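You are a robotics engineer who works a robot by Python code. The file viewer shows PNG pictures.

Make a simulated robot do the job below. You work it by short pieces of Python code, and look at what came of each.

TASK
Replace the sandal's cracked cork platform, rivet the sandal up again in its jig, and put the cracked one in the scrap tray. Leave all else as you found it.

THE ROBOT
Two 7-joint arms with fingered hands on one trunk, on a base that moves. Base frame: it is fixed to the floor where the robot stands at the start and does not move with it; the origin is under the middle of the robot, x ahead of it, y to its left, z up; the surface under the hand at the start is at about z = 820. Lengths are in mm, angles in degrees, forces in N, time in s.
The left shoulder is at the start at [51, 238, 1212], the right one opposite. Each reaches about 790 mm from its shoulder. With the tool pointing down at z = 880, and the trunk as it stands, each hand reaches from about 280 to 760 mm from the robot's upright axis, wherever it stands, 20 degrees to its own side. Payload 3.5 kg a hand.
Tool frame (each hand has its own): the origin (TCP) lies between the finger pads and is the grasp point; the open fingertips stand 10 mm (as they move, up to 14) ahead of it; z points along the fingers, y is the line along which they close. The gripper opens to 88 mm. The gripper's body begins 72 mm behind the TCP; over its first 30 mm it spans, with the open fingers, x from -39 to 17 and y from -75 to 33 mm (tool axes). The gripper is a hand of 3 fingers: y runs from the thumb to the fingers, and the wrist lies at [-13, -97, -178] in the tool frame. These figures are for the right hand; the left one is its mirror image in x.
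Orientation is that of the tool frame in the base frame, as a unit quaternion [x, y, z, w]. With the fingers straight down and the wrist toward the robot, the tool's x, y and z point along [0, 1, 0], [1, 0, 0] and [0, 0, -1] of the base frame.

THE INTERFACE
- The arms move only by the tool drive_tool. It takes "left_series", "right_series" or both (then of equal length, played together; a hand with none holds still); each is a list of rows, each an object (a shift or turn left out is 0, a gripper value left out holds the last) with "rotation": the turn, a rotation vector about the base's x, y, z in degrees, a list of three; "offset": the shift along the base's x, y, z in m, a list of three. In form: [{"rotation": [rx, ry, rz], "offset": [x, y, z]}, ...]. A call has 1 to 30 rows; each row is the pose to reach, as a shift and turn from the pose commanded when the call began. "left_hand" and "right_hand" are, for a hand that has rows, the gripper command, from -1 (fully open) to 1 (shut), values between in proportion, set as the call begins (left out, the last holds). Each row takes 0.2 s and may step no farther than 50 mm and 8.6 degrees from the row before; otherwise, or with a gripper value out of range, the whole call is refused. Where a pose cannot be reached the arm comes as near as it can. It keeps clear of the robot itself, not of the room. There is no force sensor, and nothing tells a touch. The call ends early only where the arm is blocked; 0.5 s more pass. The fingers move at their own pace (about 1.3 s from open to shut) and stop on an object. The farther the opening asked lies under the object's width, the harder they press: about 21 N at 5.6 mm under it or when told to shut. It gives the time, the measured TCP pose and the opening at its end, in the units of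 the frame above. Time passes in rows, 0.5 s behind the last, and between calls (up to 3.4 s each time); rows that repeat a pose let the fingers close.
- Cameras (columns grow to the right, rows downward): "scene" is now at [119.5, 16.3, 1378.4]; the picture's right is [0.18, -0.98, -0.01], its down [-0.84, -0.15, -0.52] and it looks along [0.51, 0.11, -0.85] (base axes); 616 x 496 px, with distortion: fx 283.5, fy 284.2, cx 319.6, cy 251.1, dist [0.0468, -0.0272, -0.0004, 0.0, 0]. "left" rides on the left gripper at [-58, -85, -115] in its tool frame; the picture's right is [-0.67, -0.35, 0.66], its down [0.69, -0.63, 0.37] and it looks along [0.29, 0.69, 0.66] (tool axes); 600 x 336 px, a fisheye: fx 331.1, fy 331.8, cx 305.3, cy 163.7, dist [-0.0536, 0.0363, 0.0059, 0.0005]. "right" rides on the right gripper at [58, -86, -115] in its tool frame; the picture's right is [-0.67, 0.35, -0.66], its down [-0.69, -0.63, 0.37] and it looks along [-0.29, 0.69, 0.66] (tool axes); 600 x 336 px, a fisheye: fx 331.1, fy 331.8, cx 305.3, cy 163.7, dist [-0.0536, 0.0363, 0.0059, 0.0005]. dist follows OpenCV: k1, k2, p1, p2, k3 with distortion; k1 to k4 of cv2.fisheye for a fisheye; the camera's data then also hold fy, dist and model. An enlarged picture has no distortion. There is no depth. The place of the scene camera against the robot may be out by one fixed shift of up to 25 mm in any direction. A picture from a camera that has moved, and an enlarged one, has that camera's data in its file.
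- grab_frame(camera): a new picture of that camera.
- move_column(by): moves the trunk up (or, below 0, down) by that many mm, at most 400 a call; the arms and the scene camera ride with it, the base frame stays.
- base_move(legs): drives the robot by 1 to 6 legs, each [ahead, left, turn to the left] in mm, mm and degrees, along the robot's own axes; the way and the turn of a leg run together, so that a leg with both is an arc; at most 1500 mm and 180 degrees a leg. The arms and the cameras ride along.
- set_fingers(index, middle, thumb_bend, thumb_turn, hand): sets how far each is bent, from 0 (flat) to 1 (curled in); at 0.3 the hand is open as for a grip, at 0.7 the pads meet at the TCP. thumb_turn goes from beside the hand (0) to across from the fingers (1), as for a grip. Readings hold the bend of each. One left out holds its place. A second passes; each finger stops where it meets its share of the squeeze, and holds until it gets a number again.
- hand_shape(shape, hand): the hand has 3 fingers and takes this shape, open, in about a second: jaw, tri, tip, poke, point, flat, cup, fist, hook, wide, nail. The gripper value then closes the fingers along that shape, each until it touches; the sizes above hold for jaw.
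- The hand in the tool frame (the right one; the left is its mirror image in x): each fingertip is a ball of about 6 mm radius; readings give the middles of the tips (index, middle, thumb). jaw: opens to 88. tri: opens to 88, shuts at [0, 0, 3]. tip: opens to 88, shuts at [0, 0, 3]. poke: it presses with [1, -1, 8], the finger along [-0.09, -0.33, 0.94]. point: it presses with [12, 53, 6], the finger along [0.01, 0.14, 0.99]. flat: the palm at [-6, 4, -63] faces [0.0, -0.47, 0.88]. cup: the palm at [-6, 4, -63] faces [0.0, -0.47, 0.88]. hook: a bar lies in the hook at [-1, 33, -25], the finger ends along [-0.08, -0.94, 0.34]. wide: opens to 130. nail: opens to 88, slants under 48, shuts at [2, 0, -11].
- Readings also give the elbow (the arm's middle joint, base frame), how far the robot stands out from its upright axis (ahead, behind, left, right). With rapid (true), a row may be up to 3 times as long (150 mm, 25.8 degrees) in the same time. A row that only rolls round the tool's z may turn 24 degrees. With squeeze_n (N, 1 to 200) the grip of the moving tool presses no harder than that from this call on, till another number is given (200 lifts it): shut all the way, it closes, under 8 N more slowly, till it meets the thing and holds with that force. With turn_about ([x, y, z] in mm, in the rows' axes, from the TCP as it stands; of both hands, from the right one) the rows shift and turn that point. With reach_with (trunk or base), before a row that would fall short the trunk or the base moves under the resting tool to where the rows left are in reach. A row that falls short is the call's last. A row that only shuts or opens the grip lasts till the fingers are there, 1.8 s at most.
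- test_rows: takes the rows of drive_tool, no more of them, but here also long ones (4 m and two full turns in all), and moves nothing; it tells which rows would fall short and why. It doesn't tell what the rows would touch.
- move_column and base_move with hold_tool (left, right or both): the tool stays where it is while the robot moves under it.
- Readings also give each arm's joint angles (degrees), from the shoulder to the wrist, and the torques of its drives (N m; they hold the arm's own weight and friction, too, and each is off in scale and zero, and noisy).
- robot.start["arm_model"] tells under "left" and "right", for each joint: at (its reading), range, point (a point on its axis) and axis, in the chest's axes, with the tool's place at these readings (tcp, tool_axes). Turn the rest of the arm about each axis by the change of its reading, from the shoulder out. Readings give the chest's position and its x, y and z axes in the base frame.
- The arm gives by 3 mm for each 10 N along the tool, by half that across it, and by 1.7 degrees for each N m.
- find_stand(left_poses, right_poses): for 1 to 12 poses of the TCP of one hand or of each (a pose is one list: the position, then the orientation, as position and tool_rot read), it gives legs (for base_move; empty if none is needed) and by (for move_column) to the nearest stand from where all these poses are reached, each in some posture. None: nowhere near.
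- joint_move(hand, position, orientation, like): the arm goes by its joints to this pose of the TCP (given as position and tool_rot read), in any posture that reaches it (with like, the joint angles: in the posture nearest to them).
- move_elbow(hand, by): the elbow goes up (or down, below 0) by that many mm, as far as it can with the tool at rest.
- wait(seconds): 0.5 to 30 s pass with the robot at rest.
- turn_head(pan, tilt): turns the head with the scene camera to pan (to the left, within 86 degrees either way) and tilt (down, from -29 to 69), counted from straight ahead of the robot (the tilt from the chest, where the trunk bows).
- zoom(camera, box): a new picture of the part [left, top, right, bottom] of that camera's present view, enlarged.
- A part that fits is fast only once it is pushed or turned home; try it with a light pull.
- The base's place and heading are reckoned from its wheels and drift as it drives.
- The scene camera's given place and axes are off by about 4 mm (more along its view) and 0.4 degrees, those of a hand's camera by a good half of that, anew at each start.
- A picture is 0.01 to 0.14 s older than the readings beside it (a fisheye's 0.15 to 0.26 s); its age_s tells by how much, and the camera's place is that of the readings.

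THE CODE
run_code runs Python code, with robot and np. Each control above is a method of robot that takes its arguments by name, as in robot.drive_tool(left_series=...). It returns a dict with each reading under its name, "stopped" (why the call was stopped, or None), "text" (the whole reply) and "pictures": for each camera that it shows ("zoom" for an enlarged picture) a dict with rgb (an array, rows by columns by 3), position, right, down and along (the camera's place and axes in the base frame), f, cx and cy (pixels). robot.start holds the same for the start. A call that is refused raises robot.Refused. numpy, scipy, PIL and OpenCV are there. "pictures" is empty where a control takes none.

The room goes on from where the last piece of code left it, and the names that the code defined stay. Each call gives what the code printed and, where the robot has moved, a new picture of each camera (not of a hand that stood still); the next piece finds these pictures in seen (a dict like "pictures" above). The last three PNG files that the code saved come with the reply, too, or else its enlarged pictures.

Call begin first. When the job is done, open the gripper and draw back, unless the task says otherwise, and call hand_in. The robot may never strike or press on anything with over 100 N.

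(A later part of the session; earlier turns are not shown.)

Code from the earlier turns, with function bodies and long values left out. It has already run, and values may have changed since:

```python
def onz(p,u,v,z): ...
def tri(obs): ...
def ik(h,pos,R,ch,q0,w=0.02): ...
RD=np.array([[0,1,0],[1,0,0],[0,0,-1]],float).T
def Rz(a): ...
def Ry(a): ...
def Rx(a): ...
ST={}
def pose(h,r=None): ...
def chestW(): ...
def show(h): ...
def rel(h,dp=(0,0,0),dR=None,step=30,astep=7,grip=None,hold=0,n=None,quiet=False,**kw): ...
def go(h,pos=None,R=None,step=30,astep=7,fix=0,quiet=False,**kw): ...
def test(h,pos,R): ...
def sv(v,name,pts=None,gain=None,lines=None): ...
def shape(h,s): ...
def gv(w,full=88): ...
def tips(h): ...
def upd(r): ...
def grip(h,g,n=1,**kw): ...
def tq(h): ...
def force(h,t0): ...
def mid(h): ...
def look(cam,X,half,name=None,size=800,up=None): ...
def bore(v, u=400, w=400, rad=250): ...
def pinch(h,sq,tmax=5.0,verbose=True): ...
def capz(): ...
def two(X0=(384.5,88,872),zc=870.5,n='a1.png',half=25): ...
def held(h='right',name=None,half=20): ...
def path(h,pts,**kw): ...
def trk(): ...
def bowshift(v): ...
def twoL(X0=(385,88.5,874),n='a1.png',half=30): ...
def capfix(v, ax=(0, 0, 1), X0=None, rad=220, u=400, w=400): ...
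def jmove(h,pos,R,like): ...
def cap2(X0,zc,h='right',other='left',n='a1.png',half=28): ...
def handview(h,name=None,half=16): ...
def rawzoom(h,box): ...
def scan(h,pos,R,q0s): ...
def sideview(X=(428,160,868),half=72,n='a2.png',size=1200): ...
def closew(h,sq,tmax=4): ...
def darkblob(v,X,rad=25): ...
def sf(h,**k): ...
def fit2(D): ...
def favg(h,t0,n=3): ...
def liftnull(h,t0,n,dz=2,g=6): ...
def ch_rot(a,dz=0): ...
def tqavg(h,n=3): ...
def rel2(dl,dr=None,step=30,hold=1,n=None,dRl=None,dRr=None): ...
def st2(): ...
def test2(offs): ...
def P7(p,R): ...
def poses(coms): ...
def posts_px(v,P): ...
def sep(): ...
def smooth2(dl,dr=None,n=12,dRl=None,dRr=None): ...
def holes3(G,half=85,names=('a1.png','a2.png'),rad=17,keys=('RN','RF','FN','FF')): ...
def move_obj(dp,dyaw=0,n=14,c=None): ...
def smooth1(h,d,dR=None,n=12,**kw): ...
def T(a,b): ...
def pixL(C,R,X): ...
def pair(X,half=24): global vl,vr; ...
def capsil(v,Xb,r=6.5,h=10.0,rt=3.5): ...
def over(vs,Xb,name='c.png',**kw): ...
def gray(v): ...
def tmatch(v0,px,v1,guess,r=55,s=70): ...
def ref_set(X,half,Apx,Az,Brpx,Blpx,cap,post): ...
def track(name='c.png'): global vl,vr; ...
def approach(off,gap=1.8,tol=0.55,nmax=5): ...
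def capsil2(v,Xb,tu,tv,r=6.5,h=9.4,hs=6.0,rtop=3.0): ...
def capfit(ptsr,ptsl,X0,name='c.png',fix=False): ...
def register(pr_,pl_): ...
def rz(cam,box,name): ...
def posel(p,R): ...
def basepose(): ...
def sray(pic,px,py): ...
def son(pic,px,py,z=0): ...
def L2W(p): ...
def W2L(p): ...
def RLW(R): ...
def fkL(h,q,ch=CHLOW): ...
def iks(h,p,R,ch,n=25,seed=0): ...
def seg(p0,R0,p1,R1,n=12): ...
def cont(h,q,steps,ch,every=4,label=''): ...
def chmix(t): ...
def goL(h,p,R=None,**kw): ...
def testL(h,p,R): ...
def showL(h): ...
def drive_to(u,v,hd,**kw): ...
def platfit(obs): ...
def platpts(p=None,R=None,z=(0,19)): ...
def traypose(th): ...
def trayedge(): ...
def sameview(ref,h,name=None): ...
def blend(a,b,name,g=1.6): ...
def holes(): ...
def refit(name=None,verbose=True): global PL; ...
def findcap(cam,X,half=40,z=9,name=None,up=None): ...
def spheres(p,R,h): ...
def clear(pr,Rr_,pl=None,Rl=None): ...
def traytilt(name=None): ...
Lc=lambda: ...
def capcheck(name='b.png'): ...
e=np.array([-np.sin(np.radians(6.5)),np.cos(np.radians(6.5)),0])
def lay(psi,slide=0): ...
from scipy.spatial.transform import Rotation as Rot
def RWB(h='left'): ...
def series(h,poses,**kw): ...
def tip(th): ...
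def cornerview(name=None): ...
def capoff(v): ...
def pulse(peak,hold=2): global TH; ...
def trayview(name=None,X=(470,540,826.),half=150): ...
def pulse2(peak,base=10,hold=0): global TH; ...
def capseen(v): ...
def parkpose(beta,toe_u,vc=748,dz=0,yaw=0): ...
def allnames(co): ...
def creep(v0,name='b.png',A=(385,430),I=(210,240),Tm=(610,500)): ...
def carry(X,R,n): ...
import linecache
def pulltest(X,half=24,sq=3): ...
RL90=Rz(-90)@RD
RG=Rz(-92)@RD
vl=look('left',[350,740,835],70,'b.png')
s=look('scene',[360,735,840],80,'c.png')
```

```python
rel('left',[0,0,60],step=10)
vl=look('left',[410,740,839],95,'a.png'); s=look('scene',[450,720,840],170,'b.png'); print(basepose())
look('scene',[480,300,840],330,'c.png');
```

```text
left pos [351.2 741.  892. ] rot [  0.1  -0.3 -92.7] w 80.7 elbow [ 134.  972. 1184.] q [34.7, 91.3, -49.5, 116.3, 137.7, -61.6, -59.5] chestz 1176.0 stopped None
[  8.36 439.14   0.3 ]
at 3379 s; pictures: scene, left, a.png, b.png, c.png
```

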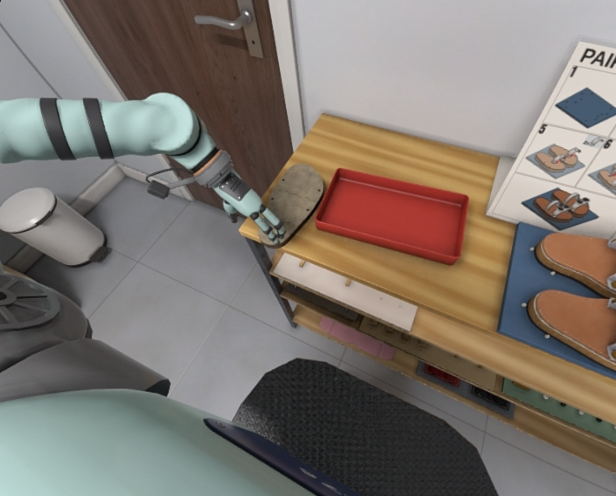

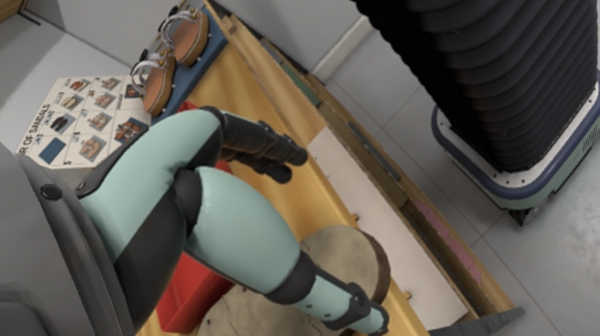

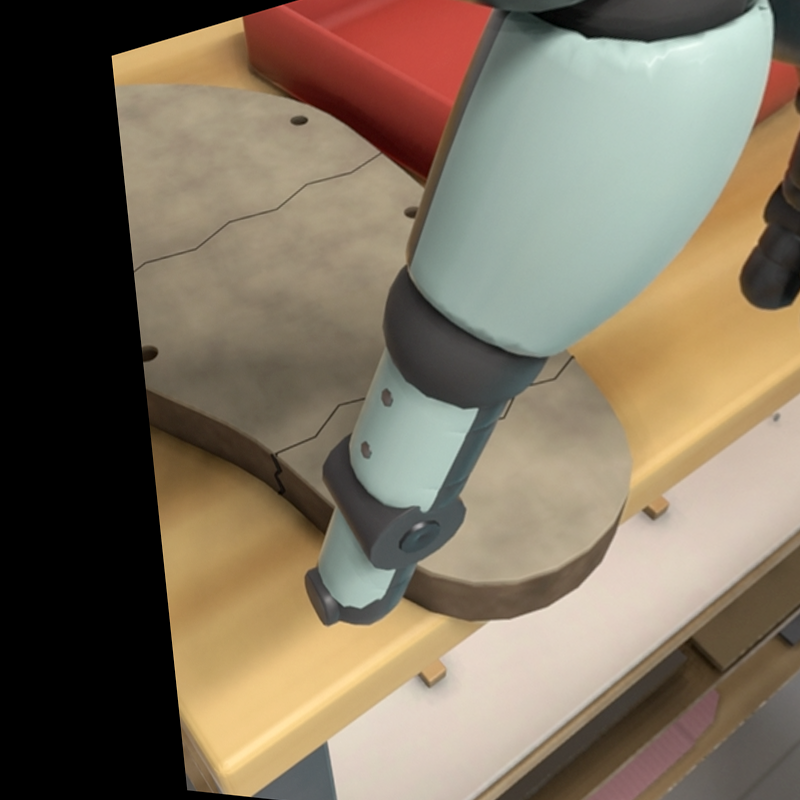

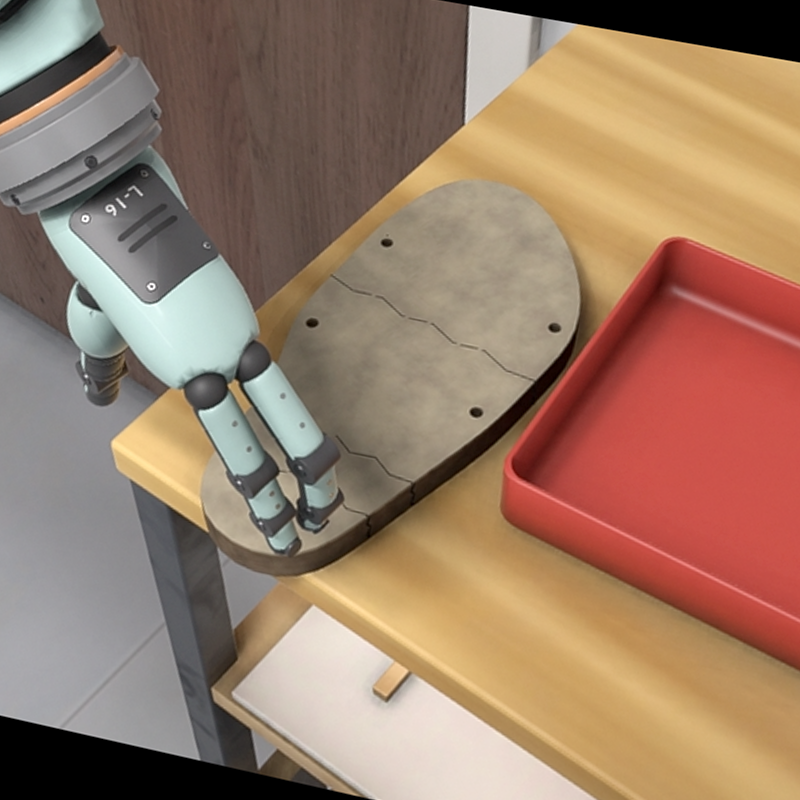

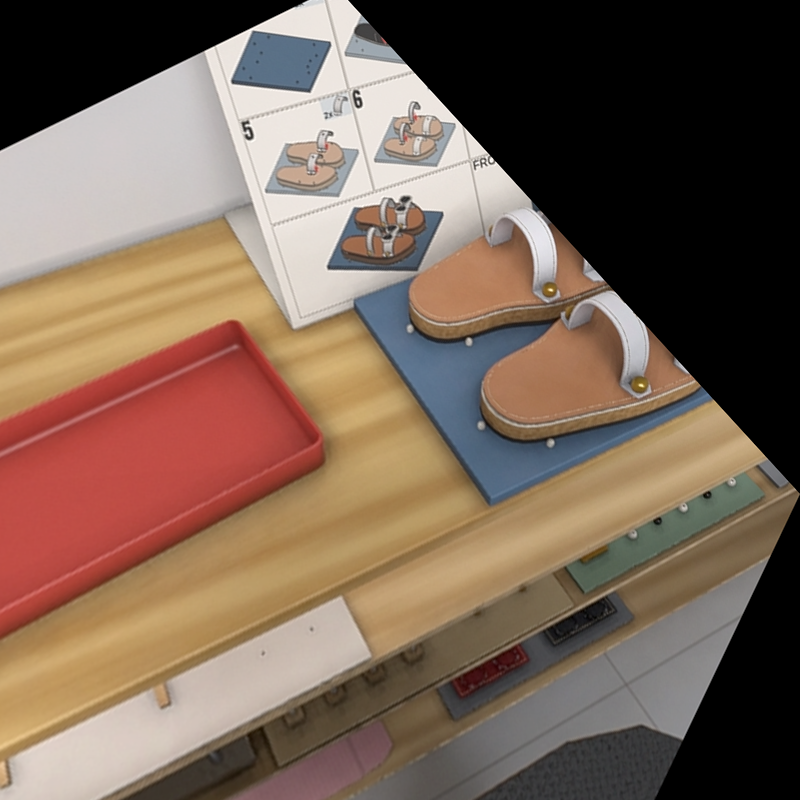

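```python
for q in ((276,454),(572,357),(299,120),(149,353),(600,530),(560,565),(628,485),(430,575)): print(q,onz(vl,*q,839).round(1))
for q in ((387,243),(554,328),(312,323),(476,412),(369,516),(411,483),(480,181)): print('s',q,onz(s,*q,839).round(1))
print(tri([(vl,299,120),(s,554,328)]),tri([(vl,149,353),(s,312,323)]),tri([(vl,572,357),(s,369,516)]))
```

```text
(276, 454) [414.3 772.  839. ]
(572, 357) [394.8 697.9 839. ]
(299, 120) [522.9 693.6 839. ]
(149, 353) [460.2 779.9 839. ]
(600, 530) [355.1 728.6 839. ]
(560, 565) [354.2 741.2 839. ]
(628, 485) [359.6 715.4 839. ]
(430, 575) [368.7 763.9 839. ]
s (387, 243) [521.1 781.5 839. ]
s (554, 328) [524.3 690.6 839. ]
s (312, 323) [461.7 777.8 839. ]
s (476, 412) [464.9 690.7 839. ]
s (369, 516) [395.8 694.2 839. ]
s (411, 483) [418.9 690.5 839. ]
s (480, 181) [581.3 771.2 839. ]
(array([526.23, 691.64, 836.53]), array([0.04, 0.04])) (array([463.12, 779.18, 836.37]), array([0.25, 0.25])) (array([397.04, 695.41, 835.88]), array([0.31, 0.31]))
at 3379 s; pictures: none, as the robot has not moved
```

```python
RG=Rz(-91)@RD
go('left',np.array([394,733.5,885.]),RG,step=12,quiet=True)
go('left',np.array([394,733.5,858.]),RG,step=10)
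vl=look('left',[394,733,839],70,'a.png'); s=look('scene',[410,730,840],90,'b.png')
```

```text
left pos [394.8 732.2 857.8] rot [  0.2   0.3 -90.8] w 80.7 elbow [ 169.  960. 1136.] q [38.6, 80.4, -51.7, 105.8, 132.8, -64.8, -56.1] chestz 1175.4 stopped None
at 3388 s; pictures: scene, left, a.png, b.png
```

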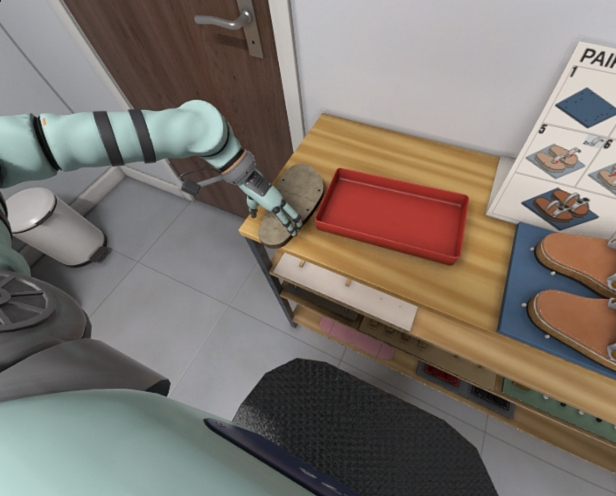

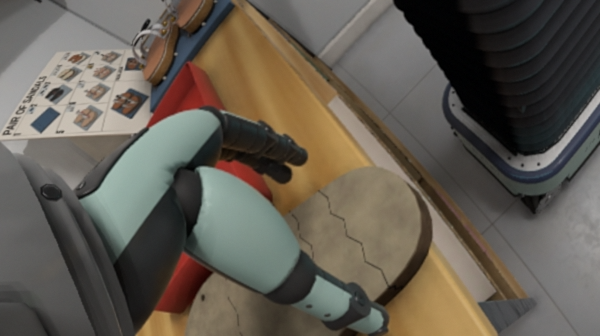

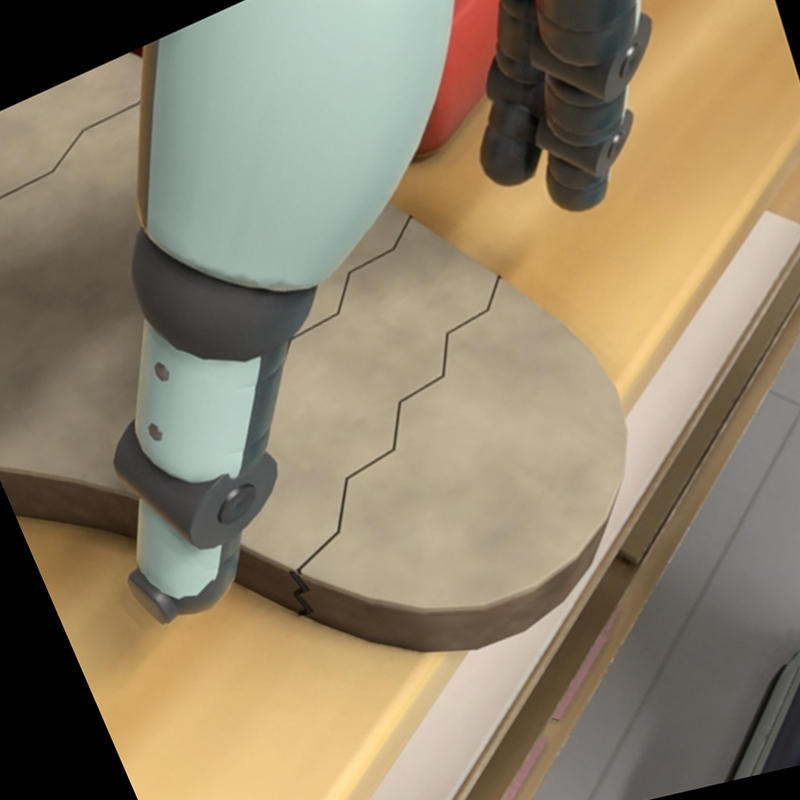

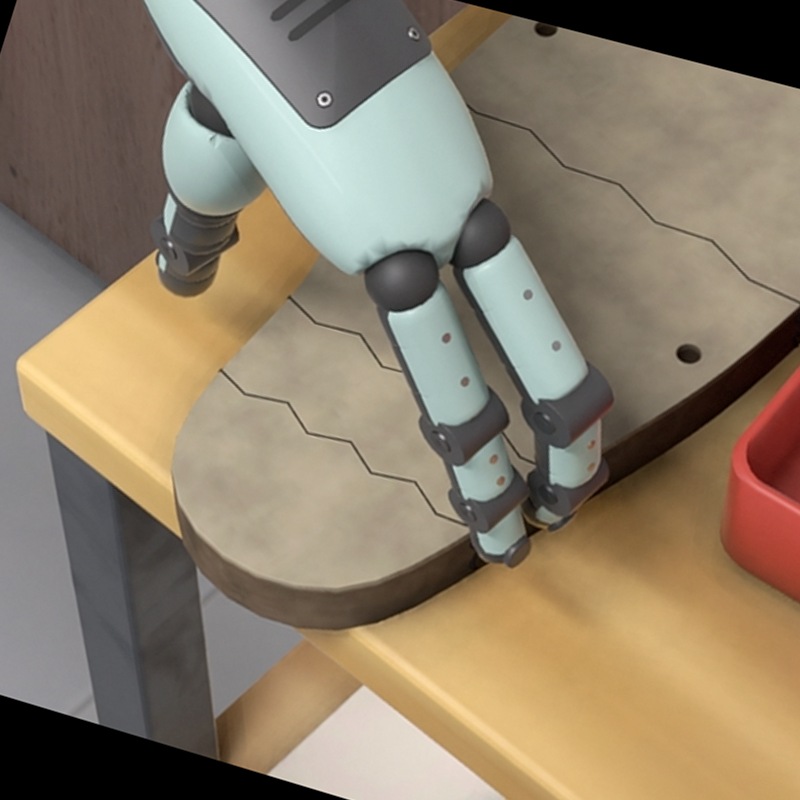

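```python
print(onz(vl,298,571,839).round(1),onz(vl,499,276,839).round(1))
go('left',np.array([394,733.5,832.5]),RG,step=7)
vl=look('left',[394,733,835],70,'a.png')
print(tips('left'))
s=look('scene',[410,730,840],90,'b.png')
```

```text
[388.4 769.2 839. ] [394.8 697.7 839. ]
left pos [393.6 734.1 832.8] rot [ -0.   -0.3 -91.3] w 80.7 elbow [ 168.  956. 1120.] q [36.4, 77.7, -52.1, 102.8, 131.5, -63.8, -59.6] chestz 1175.4 stopped None
[[387.11 685.1  831.56]
 [402.19 683.76 830.4 ]
 [394.25 784.67 831.82]]
at 3396 s; pictures: scene, left, a.png, b.png
```

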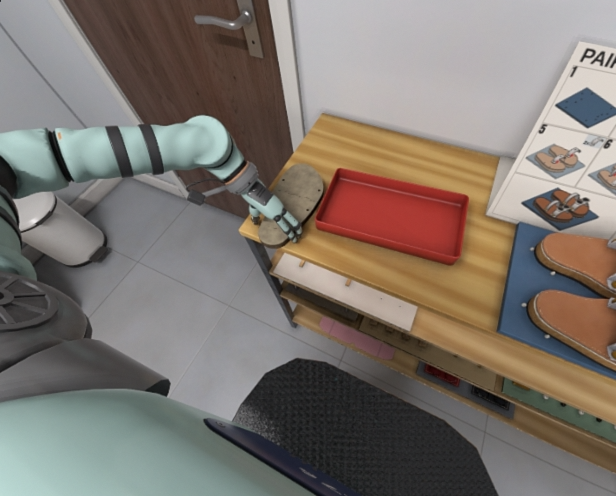

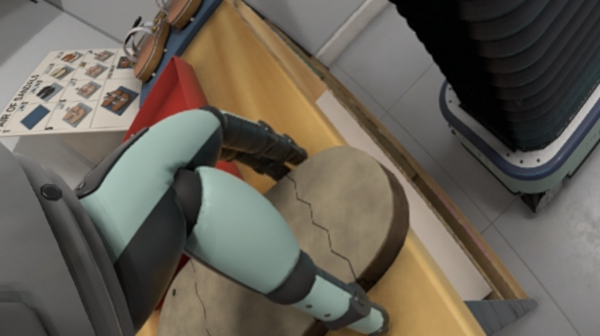

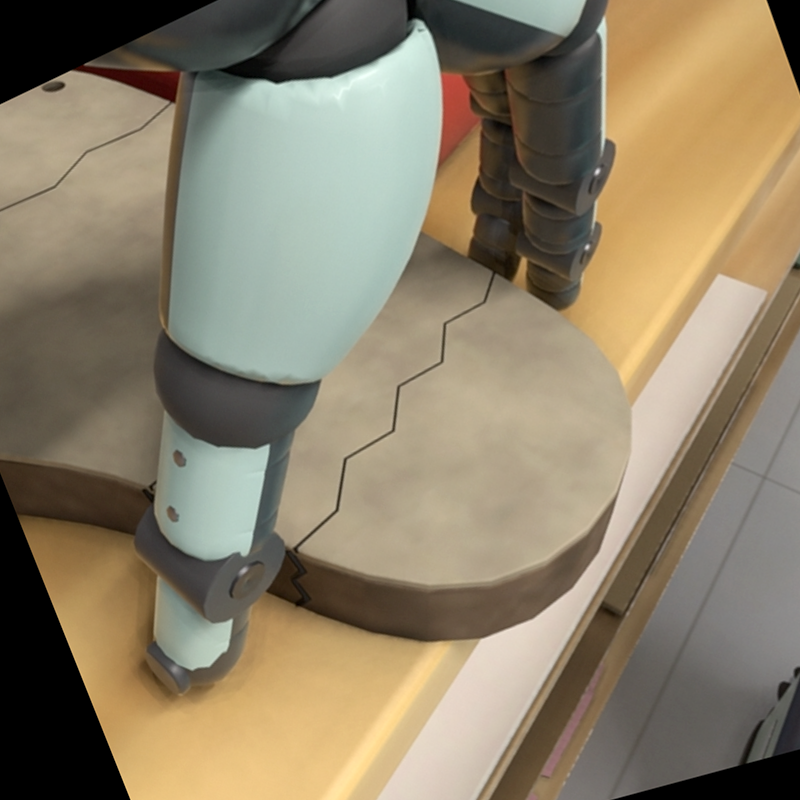

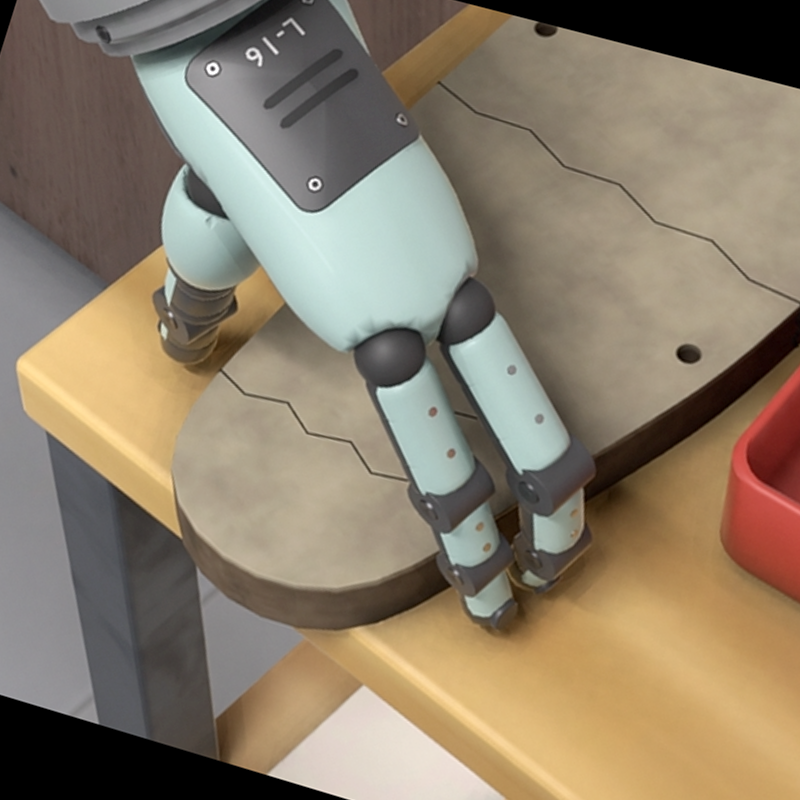

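```python
closew('left',12); print(tips('left'))
vl=look('left',[394,733,835],70,'a.png')
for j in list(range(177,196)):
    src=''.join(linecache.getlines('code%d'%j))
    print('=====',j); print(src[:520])
```

```text
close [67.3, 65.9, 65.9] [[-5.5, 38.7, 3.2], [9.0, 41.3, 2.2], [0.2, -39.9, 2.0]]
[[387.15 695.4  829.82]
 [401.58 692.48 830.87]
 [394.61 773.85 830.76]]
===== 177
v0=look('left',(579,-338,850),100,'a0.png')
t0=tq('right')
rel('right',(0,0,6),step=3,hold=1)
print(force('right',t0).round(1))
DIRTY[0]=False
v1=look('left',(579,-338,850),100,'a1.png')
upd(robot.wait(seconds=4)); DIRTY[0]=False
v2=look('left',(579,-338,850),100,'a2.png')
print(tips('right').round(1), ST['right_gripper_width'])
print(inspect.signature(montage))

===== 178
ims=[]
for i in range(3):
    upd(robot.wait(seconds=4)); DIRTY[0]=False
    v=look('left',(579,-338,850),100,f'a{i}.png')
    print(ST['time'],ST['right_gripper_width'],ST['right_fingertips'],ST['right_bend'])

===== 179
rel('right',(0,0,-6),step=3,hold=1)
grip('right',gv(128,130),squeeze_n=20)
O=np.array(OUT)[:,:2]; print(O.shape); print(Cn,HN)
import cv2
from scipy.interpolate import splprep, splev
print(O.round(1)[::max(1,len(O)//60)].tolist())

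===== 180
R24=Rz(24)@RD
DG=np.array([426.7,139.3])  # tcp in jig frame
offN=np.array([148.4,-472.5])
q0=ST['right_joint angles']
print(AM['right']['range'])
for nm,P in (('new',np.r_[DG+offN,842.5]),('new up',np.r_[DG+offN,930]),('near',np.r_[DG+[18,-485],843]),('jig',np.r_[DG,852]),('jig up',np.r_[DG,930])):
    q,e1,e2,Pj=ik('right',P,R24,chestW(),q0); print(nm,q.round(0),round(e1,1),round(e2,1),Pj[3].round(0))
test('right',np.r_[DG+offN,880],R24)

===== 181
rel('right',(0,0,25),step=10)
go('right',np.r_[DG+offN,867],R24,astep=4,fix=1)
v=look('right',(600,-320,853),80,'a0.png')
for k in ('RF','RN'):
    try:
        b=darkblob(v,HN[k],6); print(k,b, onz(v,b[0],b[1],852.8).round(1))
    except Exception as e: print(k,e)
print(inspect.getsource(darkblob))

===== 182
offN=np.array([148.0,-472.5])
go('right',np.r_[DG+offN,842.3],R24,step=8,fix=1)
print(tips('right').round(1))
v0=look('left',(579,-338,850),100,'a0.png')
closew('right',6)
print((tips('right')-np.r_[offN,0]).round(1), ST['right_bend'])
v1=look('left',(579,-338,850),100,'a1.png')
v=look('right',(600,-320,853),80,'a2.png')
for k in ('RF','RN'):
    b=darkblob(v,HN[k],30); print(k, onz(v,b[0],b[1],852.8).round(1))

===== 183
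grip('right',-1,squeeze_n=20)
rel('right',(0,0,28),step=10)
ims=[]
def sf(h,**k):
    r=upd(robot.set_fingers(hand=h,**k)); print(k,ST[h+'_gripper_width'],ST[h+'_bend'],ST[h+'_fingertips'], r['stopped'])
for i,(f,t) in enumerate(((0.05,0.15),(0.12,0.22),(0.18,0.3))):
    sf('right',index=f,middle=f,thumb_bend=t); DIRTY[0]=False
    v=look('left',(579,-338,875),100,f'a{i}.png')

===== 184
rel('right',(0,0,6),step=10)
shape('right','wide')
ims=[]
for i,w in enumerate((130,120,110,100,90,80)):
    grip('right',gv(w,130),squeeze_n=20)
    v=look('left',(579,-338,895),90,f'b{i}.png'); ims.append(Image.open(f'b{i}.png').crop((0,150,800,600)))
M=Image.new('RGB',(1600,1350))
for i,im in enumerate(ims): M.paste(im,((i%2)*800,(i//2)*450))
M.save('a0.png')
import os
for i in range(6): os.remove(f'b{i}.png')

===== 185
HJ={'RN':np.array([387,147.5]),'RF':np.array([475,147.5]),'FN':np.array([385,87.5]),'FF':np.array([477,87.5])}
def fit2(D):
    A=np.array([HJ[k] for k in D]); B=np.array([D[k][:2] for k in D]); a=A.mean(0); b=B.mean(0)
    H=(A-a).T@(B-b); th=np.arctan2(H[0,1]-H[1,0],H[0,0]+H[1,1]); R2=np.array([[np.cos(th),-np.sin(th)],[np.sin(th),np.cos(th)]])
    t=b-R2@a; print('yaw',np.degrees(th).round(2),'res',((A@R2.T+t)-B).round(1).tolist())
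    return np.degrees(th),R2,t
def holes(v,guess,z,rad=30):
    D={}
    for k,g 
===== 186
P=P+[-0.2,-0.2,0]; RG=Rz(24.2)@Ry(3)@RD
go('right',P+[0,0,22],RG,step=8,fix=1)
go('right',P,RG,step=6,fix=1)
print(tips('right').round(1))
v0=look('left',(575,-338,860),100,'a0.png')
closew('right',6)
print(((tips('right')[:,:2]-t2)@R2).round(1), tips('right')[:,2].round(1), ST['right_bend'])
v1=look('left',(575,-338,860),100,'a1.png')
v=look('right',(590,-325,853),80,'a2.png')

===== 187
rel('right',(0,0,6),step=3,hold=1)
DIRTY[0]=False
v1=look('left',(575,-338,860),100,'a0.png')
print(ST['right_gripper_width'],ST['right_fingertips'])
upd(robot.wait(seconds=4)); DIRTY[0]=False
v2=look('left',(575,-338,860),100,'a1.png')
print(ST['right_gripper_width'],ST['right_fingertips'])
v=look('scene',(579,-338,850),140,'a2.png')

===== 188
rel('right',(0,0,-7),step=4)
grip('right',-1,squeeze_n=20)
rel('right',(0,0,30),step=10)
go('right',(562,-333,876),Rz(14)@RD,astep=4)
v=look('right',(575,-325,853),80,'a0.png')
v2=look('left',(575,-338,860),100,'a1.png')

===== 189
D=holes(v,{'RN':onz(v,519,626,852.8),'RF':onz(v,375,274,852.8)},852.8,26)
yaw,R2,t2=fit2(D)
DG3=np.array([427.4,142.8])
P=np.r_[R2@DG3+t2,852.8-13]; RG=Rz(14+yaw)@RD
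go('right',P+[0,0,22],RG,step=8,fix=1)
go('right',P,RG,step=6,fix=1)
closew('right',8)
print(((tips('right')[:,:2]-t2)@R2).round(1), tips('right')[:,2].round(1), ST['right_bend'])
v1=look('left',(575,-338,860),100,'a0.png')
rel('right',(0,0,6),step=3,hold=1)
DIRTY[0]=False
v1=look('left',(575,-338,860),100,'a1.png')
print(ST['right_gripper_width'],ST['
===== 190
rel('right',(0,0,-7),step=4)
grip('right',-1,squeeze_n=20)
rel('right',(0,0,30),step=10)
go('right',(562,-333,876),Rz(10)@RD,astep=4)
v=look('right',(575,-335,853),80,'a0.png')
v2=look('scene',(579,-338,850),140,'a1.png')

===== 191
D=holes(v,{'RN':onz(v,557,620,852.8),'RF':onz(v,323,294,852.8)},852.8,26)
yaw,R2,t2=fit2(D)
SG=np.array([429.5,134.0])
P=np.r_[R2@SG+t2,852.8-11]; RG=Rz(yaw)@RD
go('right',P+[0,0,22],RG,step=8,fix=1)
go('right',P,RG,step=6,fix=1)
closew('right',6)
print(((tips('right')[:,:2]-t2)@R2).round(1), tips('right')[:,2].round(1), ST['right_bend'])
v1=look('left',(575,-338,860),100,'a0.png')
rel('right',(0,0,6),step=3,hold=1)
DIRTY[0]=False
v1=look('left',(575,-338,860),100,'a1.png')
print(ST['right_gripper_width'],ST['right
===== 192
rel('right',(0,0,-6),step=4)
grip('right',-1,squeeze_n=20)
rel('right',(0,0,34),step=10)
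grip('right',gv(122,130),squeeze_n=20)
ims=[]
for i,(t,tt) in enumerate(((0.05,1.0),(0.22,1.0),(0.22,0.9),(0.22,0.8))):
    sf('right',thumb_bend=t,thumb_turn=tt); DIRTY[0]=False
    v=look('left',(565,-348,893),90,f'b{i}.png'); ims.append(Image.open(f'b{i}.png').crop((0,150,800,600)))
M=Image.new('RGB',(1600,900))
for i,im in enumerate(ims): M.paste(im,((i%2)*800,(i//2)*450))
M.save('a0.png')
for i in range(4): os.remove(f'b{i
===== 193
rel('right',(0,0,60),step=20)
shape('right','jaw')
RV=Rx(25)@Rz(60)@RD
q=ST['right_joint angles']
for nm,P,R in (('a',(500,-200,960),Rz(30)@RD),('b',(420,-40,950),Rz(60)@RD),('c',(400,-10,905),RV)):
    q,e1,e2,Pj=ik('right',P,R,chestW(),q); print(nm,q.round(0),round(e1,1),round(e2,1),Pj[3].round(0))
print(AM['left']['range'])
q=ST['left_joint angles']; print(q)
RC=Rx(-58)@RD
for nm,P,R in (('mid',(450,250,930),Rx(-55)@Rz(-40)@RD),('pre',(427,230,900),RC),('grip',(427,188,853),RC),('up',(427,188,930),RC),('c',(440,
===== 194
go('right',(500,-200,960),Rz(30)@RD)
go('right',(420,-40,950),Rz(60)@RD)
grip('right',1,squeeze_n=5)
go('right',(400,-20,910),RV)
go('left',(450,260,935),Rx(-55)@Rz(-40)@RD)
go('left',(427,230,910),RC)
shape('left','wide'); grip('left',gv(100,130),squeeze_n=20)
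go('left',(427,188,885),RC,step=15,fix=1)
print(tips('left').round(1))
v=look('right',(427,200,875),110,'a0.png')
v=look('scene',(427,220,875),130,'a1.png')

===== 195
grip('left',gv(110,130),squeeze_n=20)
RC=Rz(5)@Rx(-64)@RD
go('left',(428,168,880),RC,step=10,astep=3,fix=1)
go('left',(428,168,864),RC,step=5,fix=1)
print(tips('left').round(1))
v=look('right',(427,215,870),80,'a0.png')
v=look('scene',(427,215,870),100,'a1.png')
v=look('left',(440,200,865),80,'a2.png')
at 3400 s; pictures: scene, left, a.png
```

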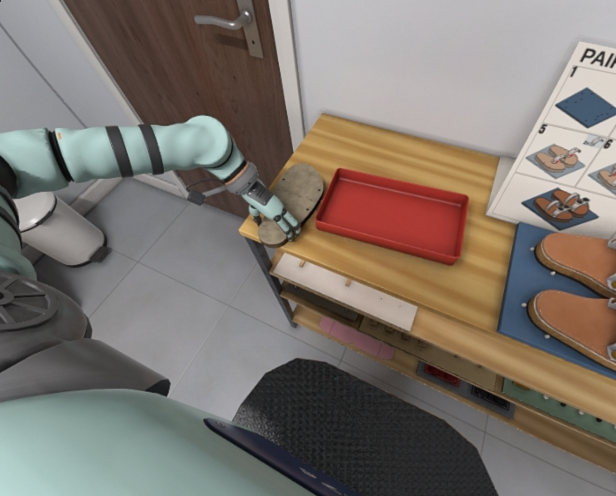

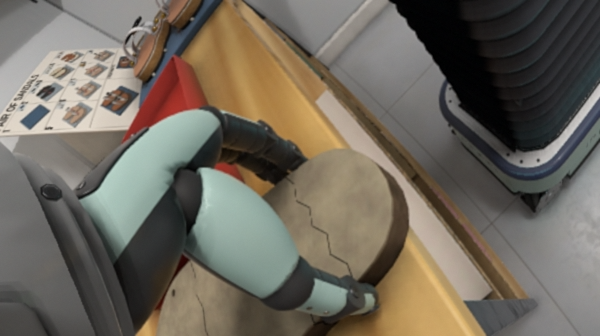

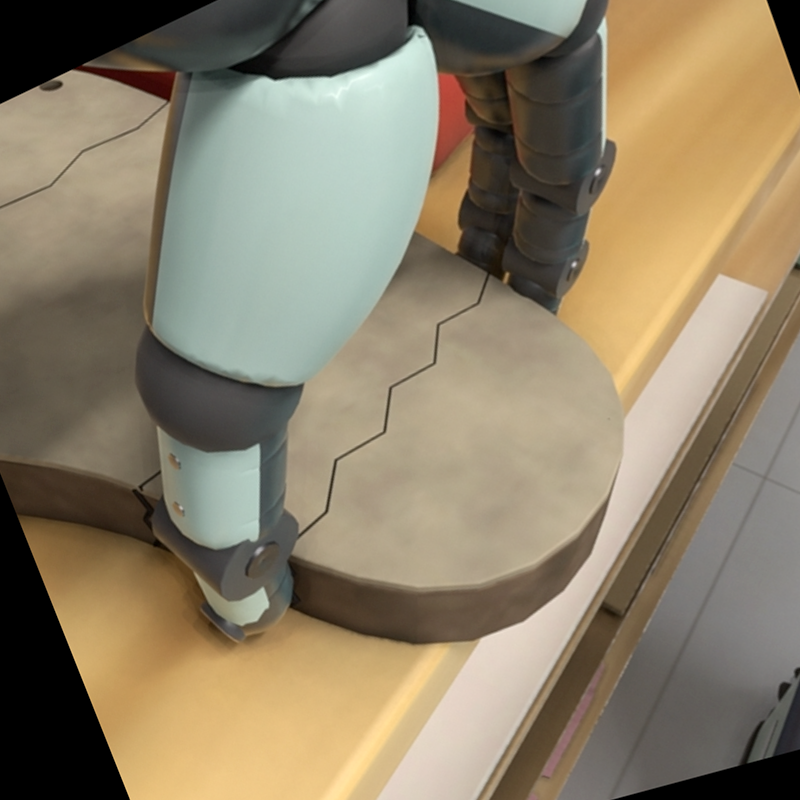

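```python
G0=pose('left')[0].copy()
def up_pose(th):
    k=th/80
    z=820+193.8*np.sin(np.radians(th+3.1))+2.3
    toe_u=588-75*k**1.5
    return np.array([toe_u-193.8*np.cos(np.radians(th+3.1))-1,G0[1],z]), Ry(0.35*th)@RG
q=np.array(ST['left_joint angles'])
TCn=np.array([529,527,823.]); RT0=Rz(6.5)@RD
def tr_pose(th,toe=108):
    X=TCn+e*toe
    return X-e*193.8*np.cos(np.radians(th+3.1))+[0,0,193.8*np.sin(np.radians(th+3.1))+2.3], Rz(6.5)@Rx(-0.35*th)@RD
L=[up_pose(t) for t in (0,20,40,60,80)]+[(np.array([488,734,1085.]),Ry(28)@RG),(np.array([505,680,1085.]),Rz(48)@Ry(28)@RG),(tr_pose(80)[0]+[0,0,68],tr_pose(80)[1])]+[tr_pose(t) for t in (80,60,40,20,0)]
for p,R in L:
    q,e_,ea,P=ik('left',p,R,chestW(),q,w=0.01); print(p.round(),np.round(q),round(e_,1),round(ea,1),'wrist',(p+R@np.array([13,-97,-178.])).round(),'elbow',P[3].round())
print(np.degrees(Rot.from_matrix((Rz(97.5)@Ry(28)@RG)@tr_pose(80)[1].T).magnitude()))
s=look('scene',[650,700,840],250); 
g=robot.grab_frame(camera='scene')
vl0=vl; upd(robot.wait(seconds=5)); vl=look('left',[394,733,835],70,'a.png'); print(ST['left_gripper_width'],ST['left_fingertips'],ST['time'])
sv(s,'b.png')
```

```text
[393. 734. 833.] [ 37.  77. -52. 103. 131. -64. -59.] 0.0 0.0 wrist [ 408.  831. 1011.] elbow [ 171.  954. 1116.]
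[399. 734. 898.] [ 46.  80. -53. 102. 143. -77. -48.] 0.0 0.0 wrist [ 436.  831. 1073.] elbow [ 186.  953. 1148.]
[419. 734. 955.] [ 57.  78. -56.  95. 155. -93. -37.] 0.0 0.0 wrist [ 476.  831. 1124.] elbow [ 214.  941. 1165.]
[451. 734. 995.] [  57.   65.  -39.   80.  162. -122.  -15.] 0.0 0.0 wrist [ 528.  831. 1156.] elbow [ 253.  910. 1128.]
[ 489.  734. 1015.] [  60.   54.  -30.   67.  162. -139.    1.] 7.1 6.1 wrist [ 585.  831. 1165.] elbow [ 289.  870. 1110.]
[ 488.  734. 1085.] [  64.   60.  -28.   74.  162. -134.    6.] 15.1 12.6 wrist [ 585.  831. 1235.] elbow [ 284.  885. 1141.]
[ 505.  680. 1085.] [  54.   62.  -19.   90.  137. -100.   30.] 0.0 0.0 wrist [ 498.  816. 1235.] elbow [ 253.  907. 1116.]
[ 519.  611. 1086.] [ 52.  57. -20. 118.  90. -98. 100.] 0.0 0.0 wrist [ 412.  695. 1237.] elbow [ 261.  891. 1092.]
[ 519.  611. 1018.] [ 42.  53. -21. 119.  79. -91.  95.] 0.0 0.0 wrist [ 412.  695. 1169.] elbow [ 239.  888. 1047.]
[527. 547. 998.] [  52.   43.  -33.  115.   73. -103.  104.] 0.0 0.0 wrist [ 422.  612. 1160.] elbow [ 285.  835. 1042.]
[533. 494. 958.] [  56.   33.  -42.  108.   65. -108.  108.] 0.0 0.0 wrist [ 430.  538. 1127.] elbow [ 309.  780. 1030.]
[537. 457. 901.] [  58.   24.  -51.   97.   57. -107.  108.] 0.0 0.0 wrist [ 437.  481. 1076.] elbow [ 316.  734. 1018.]
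[539. 442. 836.] [  58.   18.  -58.   85.   49. -103.  107.] 0.0 0.0 wrist [ 441.  444. 1014.] elbow [ 314.  701. 1006.]
0.48383800949178707
65.9 [[-5.5, 38.7, 3.2], [9.0, 41.3, 2.2], [0.2, -39.9, 2.0]] 3405.6
at 3406 s; pictures: scene, a.png, b.png
```

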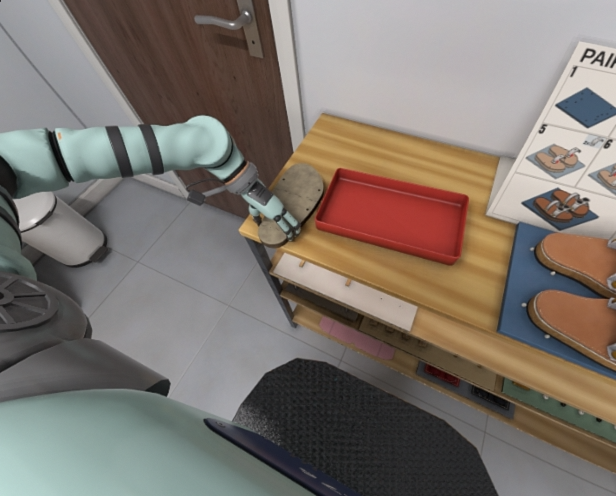

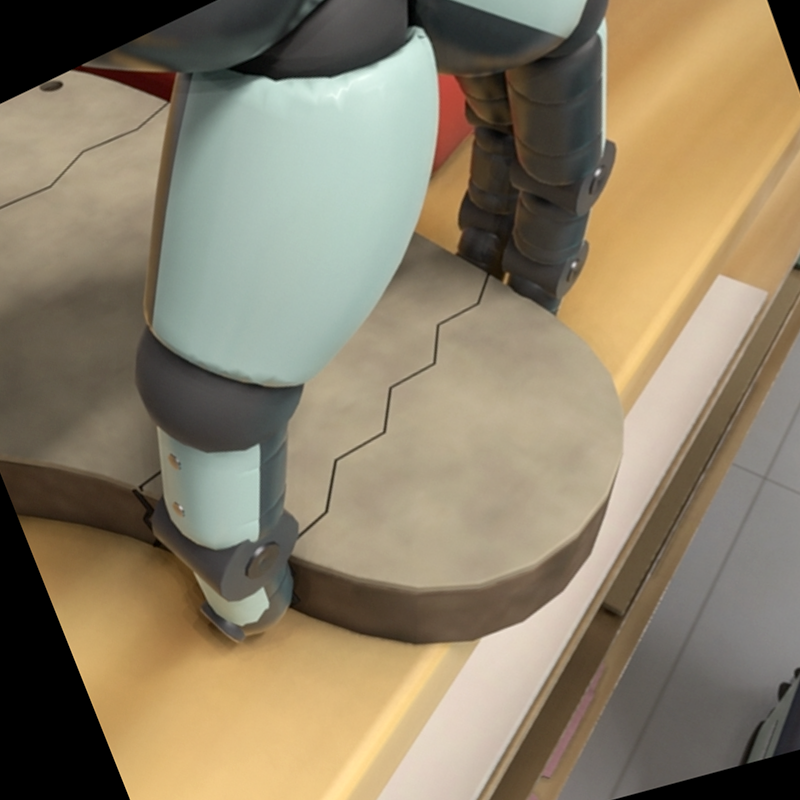

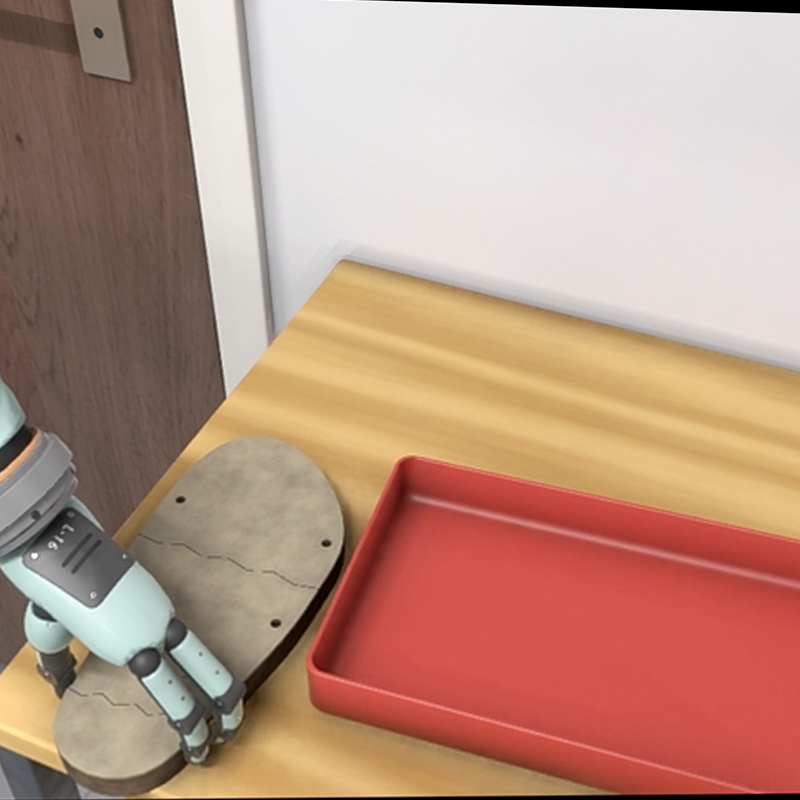

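```python
def up_pose(th):
    k=th/80; psi=45*max(0,(th-25)/55)**1.3
    Tt=np.array([588-70*k**1.5,G0[1]+29,820.])
    return Tt-Rz(psi)@np.array([193.8*np.cos(np.radians(th+3.1))+1,29,0])+[0,0,193.8*np.sin(np.radians(th+3.1))+2.3], Rz(psi)@Ry(0.35*th)@RG
q=np.array(ST['left_joint angles'])
L=[up_pose(t) for t in (0,20,30,40,50,60,70,80)]+[(up_pose(80)[0]+[0,0,70],up_pose(80)[1]),(tr_pose(80)[0]+[0,0,68],tr_pose(80)[1])]
for p,R in L:
    q,e_,ea,P=ik('left',p,R,chestW(),q,w=0.01); print(p.round(),np.round(q),round(e_,1),round(ea,1))
t0=tq('left')
series('left',[up_pose(t) for t in np.linspace(0,30,16)[1:]])
print(force('left',t0).round(1),ST['left_gripper_width'],ST['left_fingertips'])
p,R=pose('left')
vl=look('left',p+[10,0,0],70,'a.png'); s=look('scene',[470,735,880],150,'b.png')
```

```text
[393. 734. 833.] [ 37.  77. -52. 103. 131. -64. -59.] 0.0 0.0
[400. 734. 898.] [ 46.  80. -53. 102. 143. -77. -48.] 0.0 0.0
[410. 728. 928.] [ 52.  80. -54. 100. 148. -83. -41.] 0.0 0.0
[426. 714. 955.] [ 57.  78. -56.  98. 150. -84. -32.] 0.0 0.0
[449. 702. 977.] [ 61.  77. -57.  94. 151. -84. -23.] 0.0 0.0
[474. 699. 995.] [ 65.  75. -58.  89. 152. -83. -16.] 0.0 0.0
[ 500.  707. 1008.] [ 67.  74. -59.  84. 153. -81. -10.] 0.0 0.0
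[ 521.  725. 1015.] [ 67.  75. -59.  79. 154. -78.  -6.] 0.0 0.0
[ 521.  725. 1085.] [ 74.  77. -59.  79. 159. -86.   2.] 0.0 0.0
[ 519.  611. 1086.] [ 69.  75. -47. 119.  89. -73. 100.] 0.0 0.0
[-0.8 -0.  -1. ] 67.2 [[-6.2, 37.6, 3.1], [10.2, 42.3, 4.1], [0.2, -39.9, 2.0]]
at 3409 s; pictures: scene, left, a.png, b.png
```

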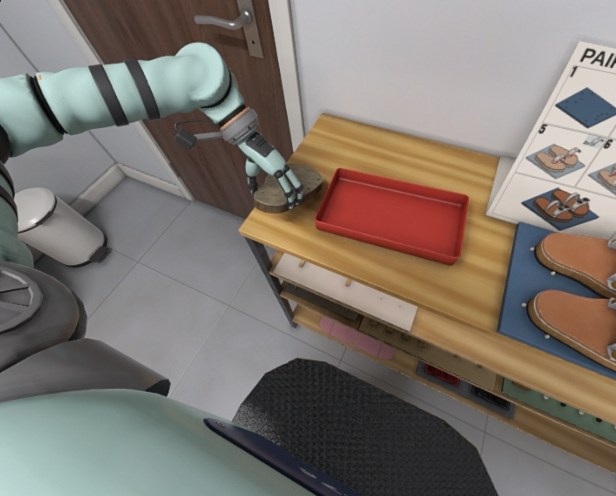

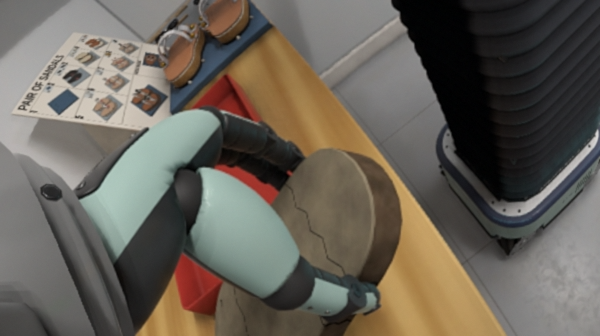

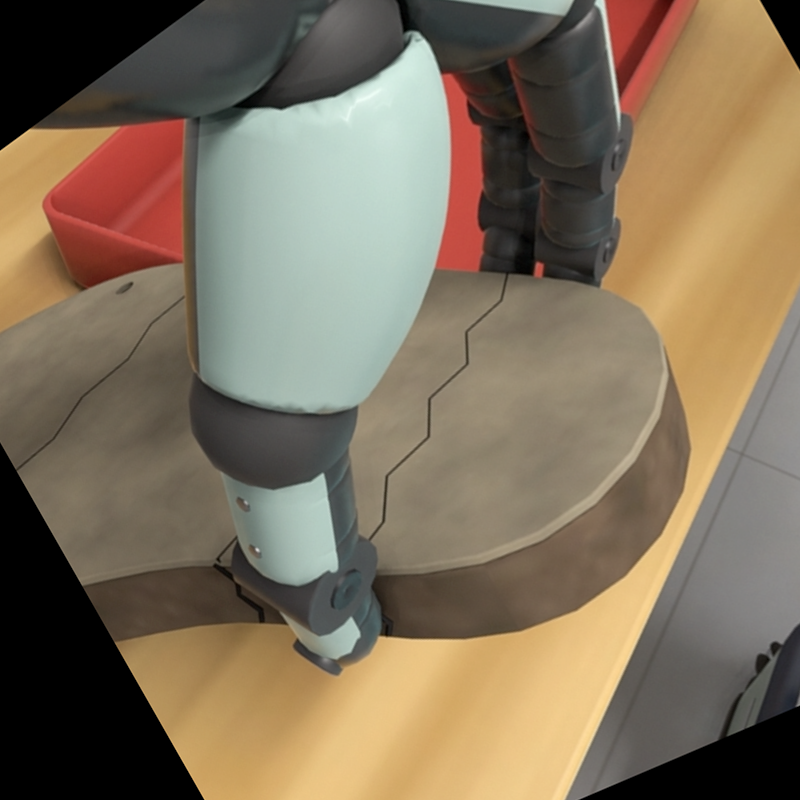

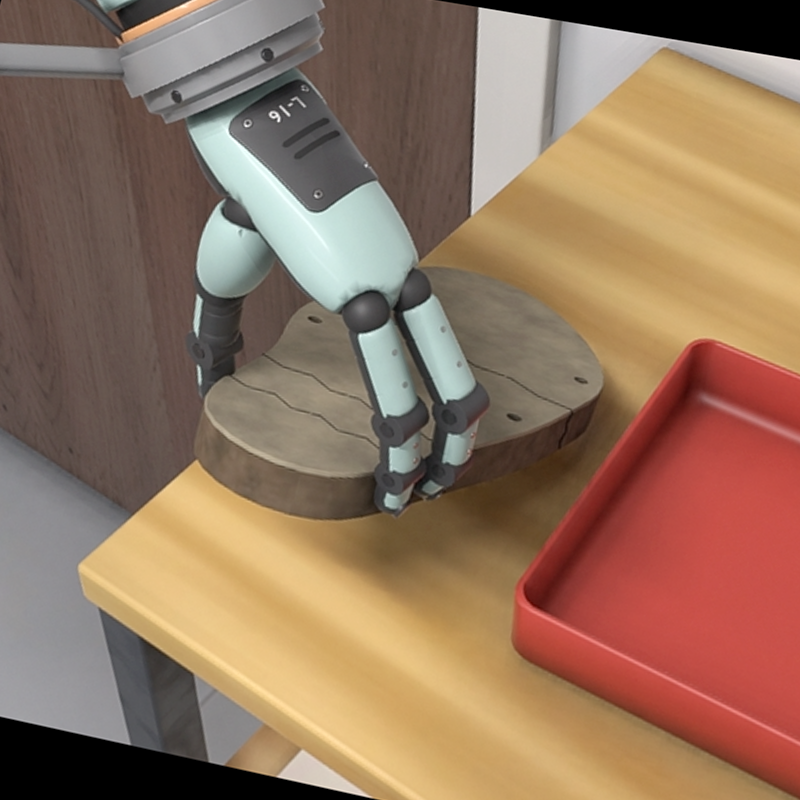

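```python
series('left',[pose('left')]+[up_pose(t) for t in np.linspace(28,55,13)[1:]])
print(force('left',t0).round(1),ST['left_gripper_width'],ST['left_fingertips']); show('left')
p,R=pose('left')
vl=look('left',p+[5,0,-5],70,'a.png'); s=look('scene',[490,725,920],150,'b.png')
```

```text
[-1.7 -0.2 -1.8] 65.3 [[-4.5, 37.1, 2.2], [8.7, 41.8, 3.2], [0.8, -39.0, 1.8]]
left pos [459.7 700.4 985.4] rot [-16.7  11.2 -69.6] w 65.3 elbow [ 231.  932. 1174.] q [63.1, 77.1, -57.5, 93.3, 151.9, -81.9, -19.8] chestz 1174.9 stopped None
at 3413 s; pictures: scene, left, a.png, b.png
```

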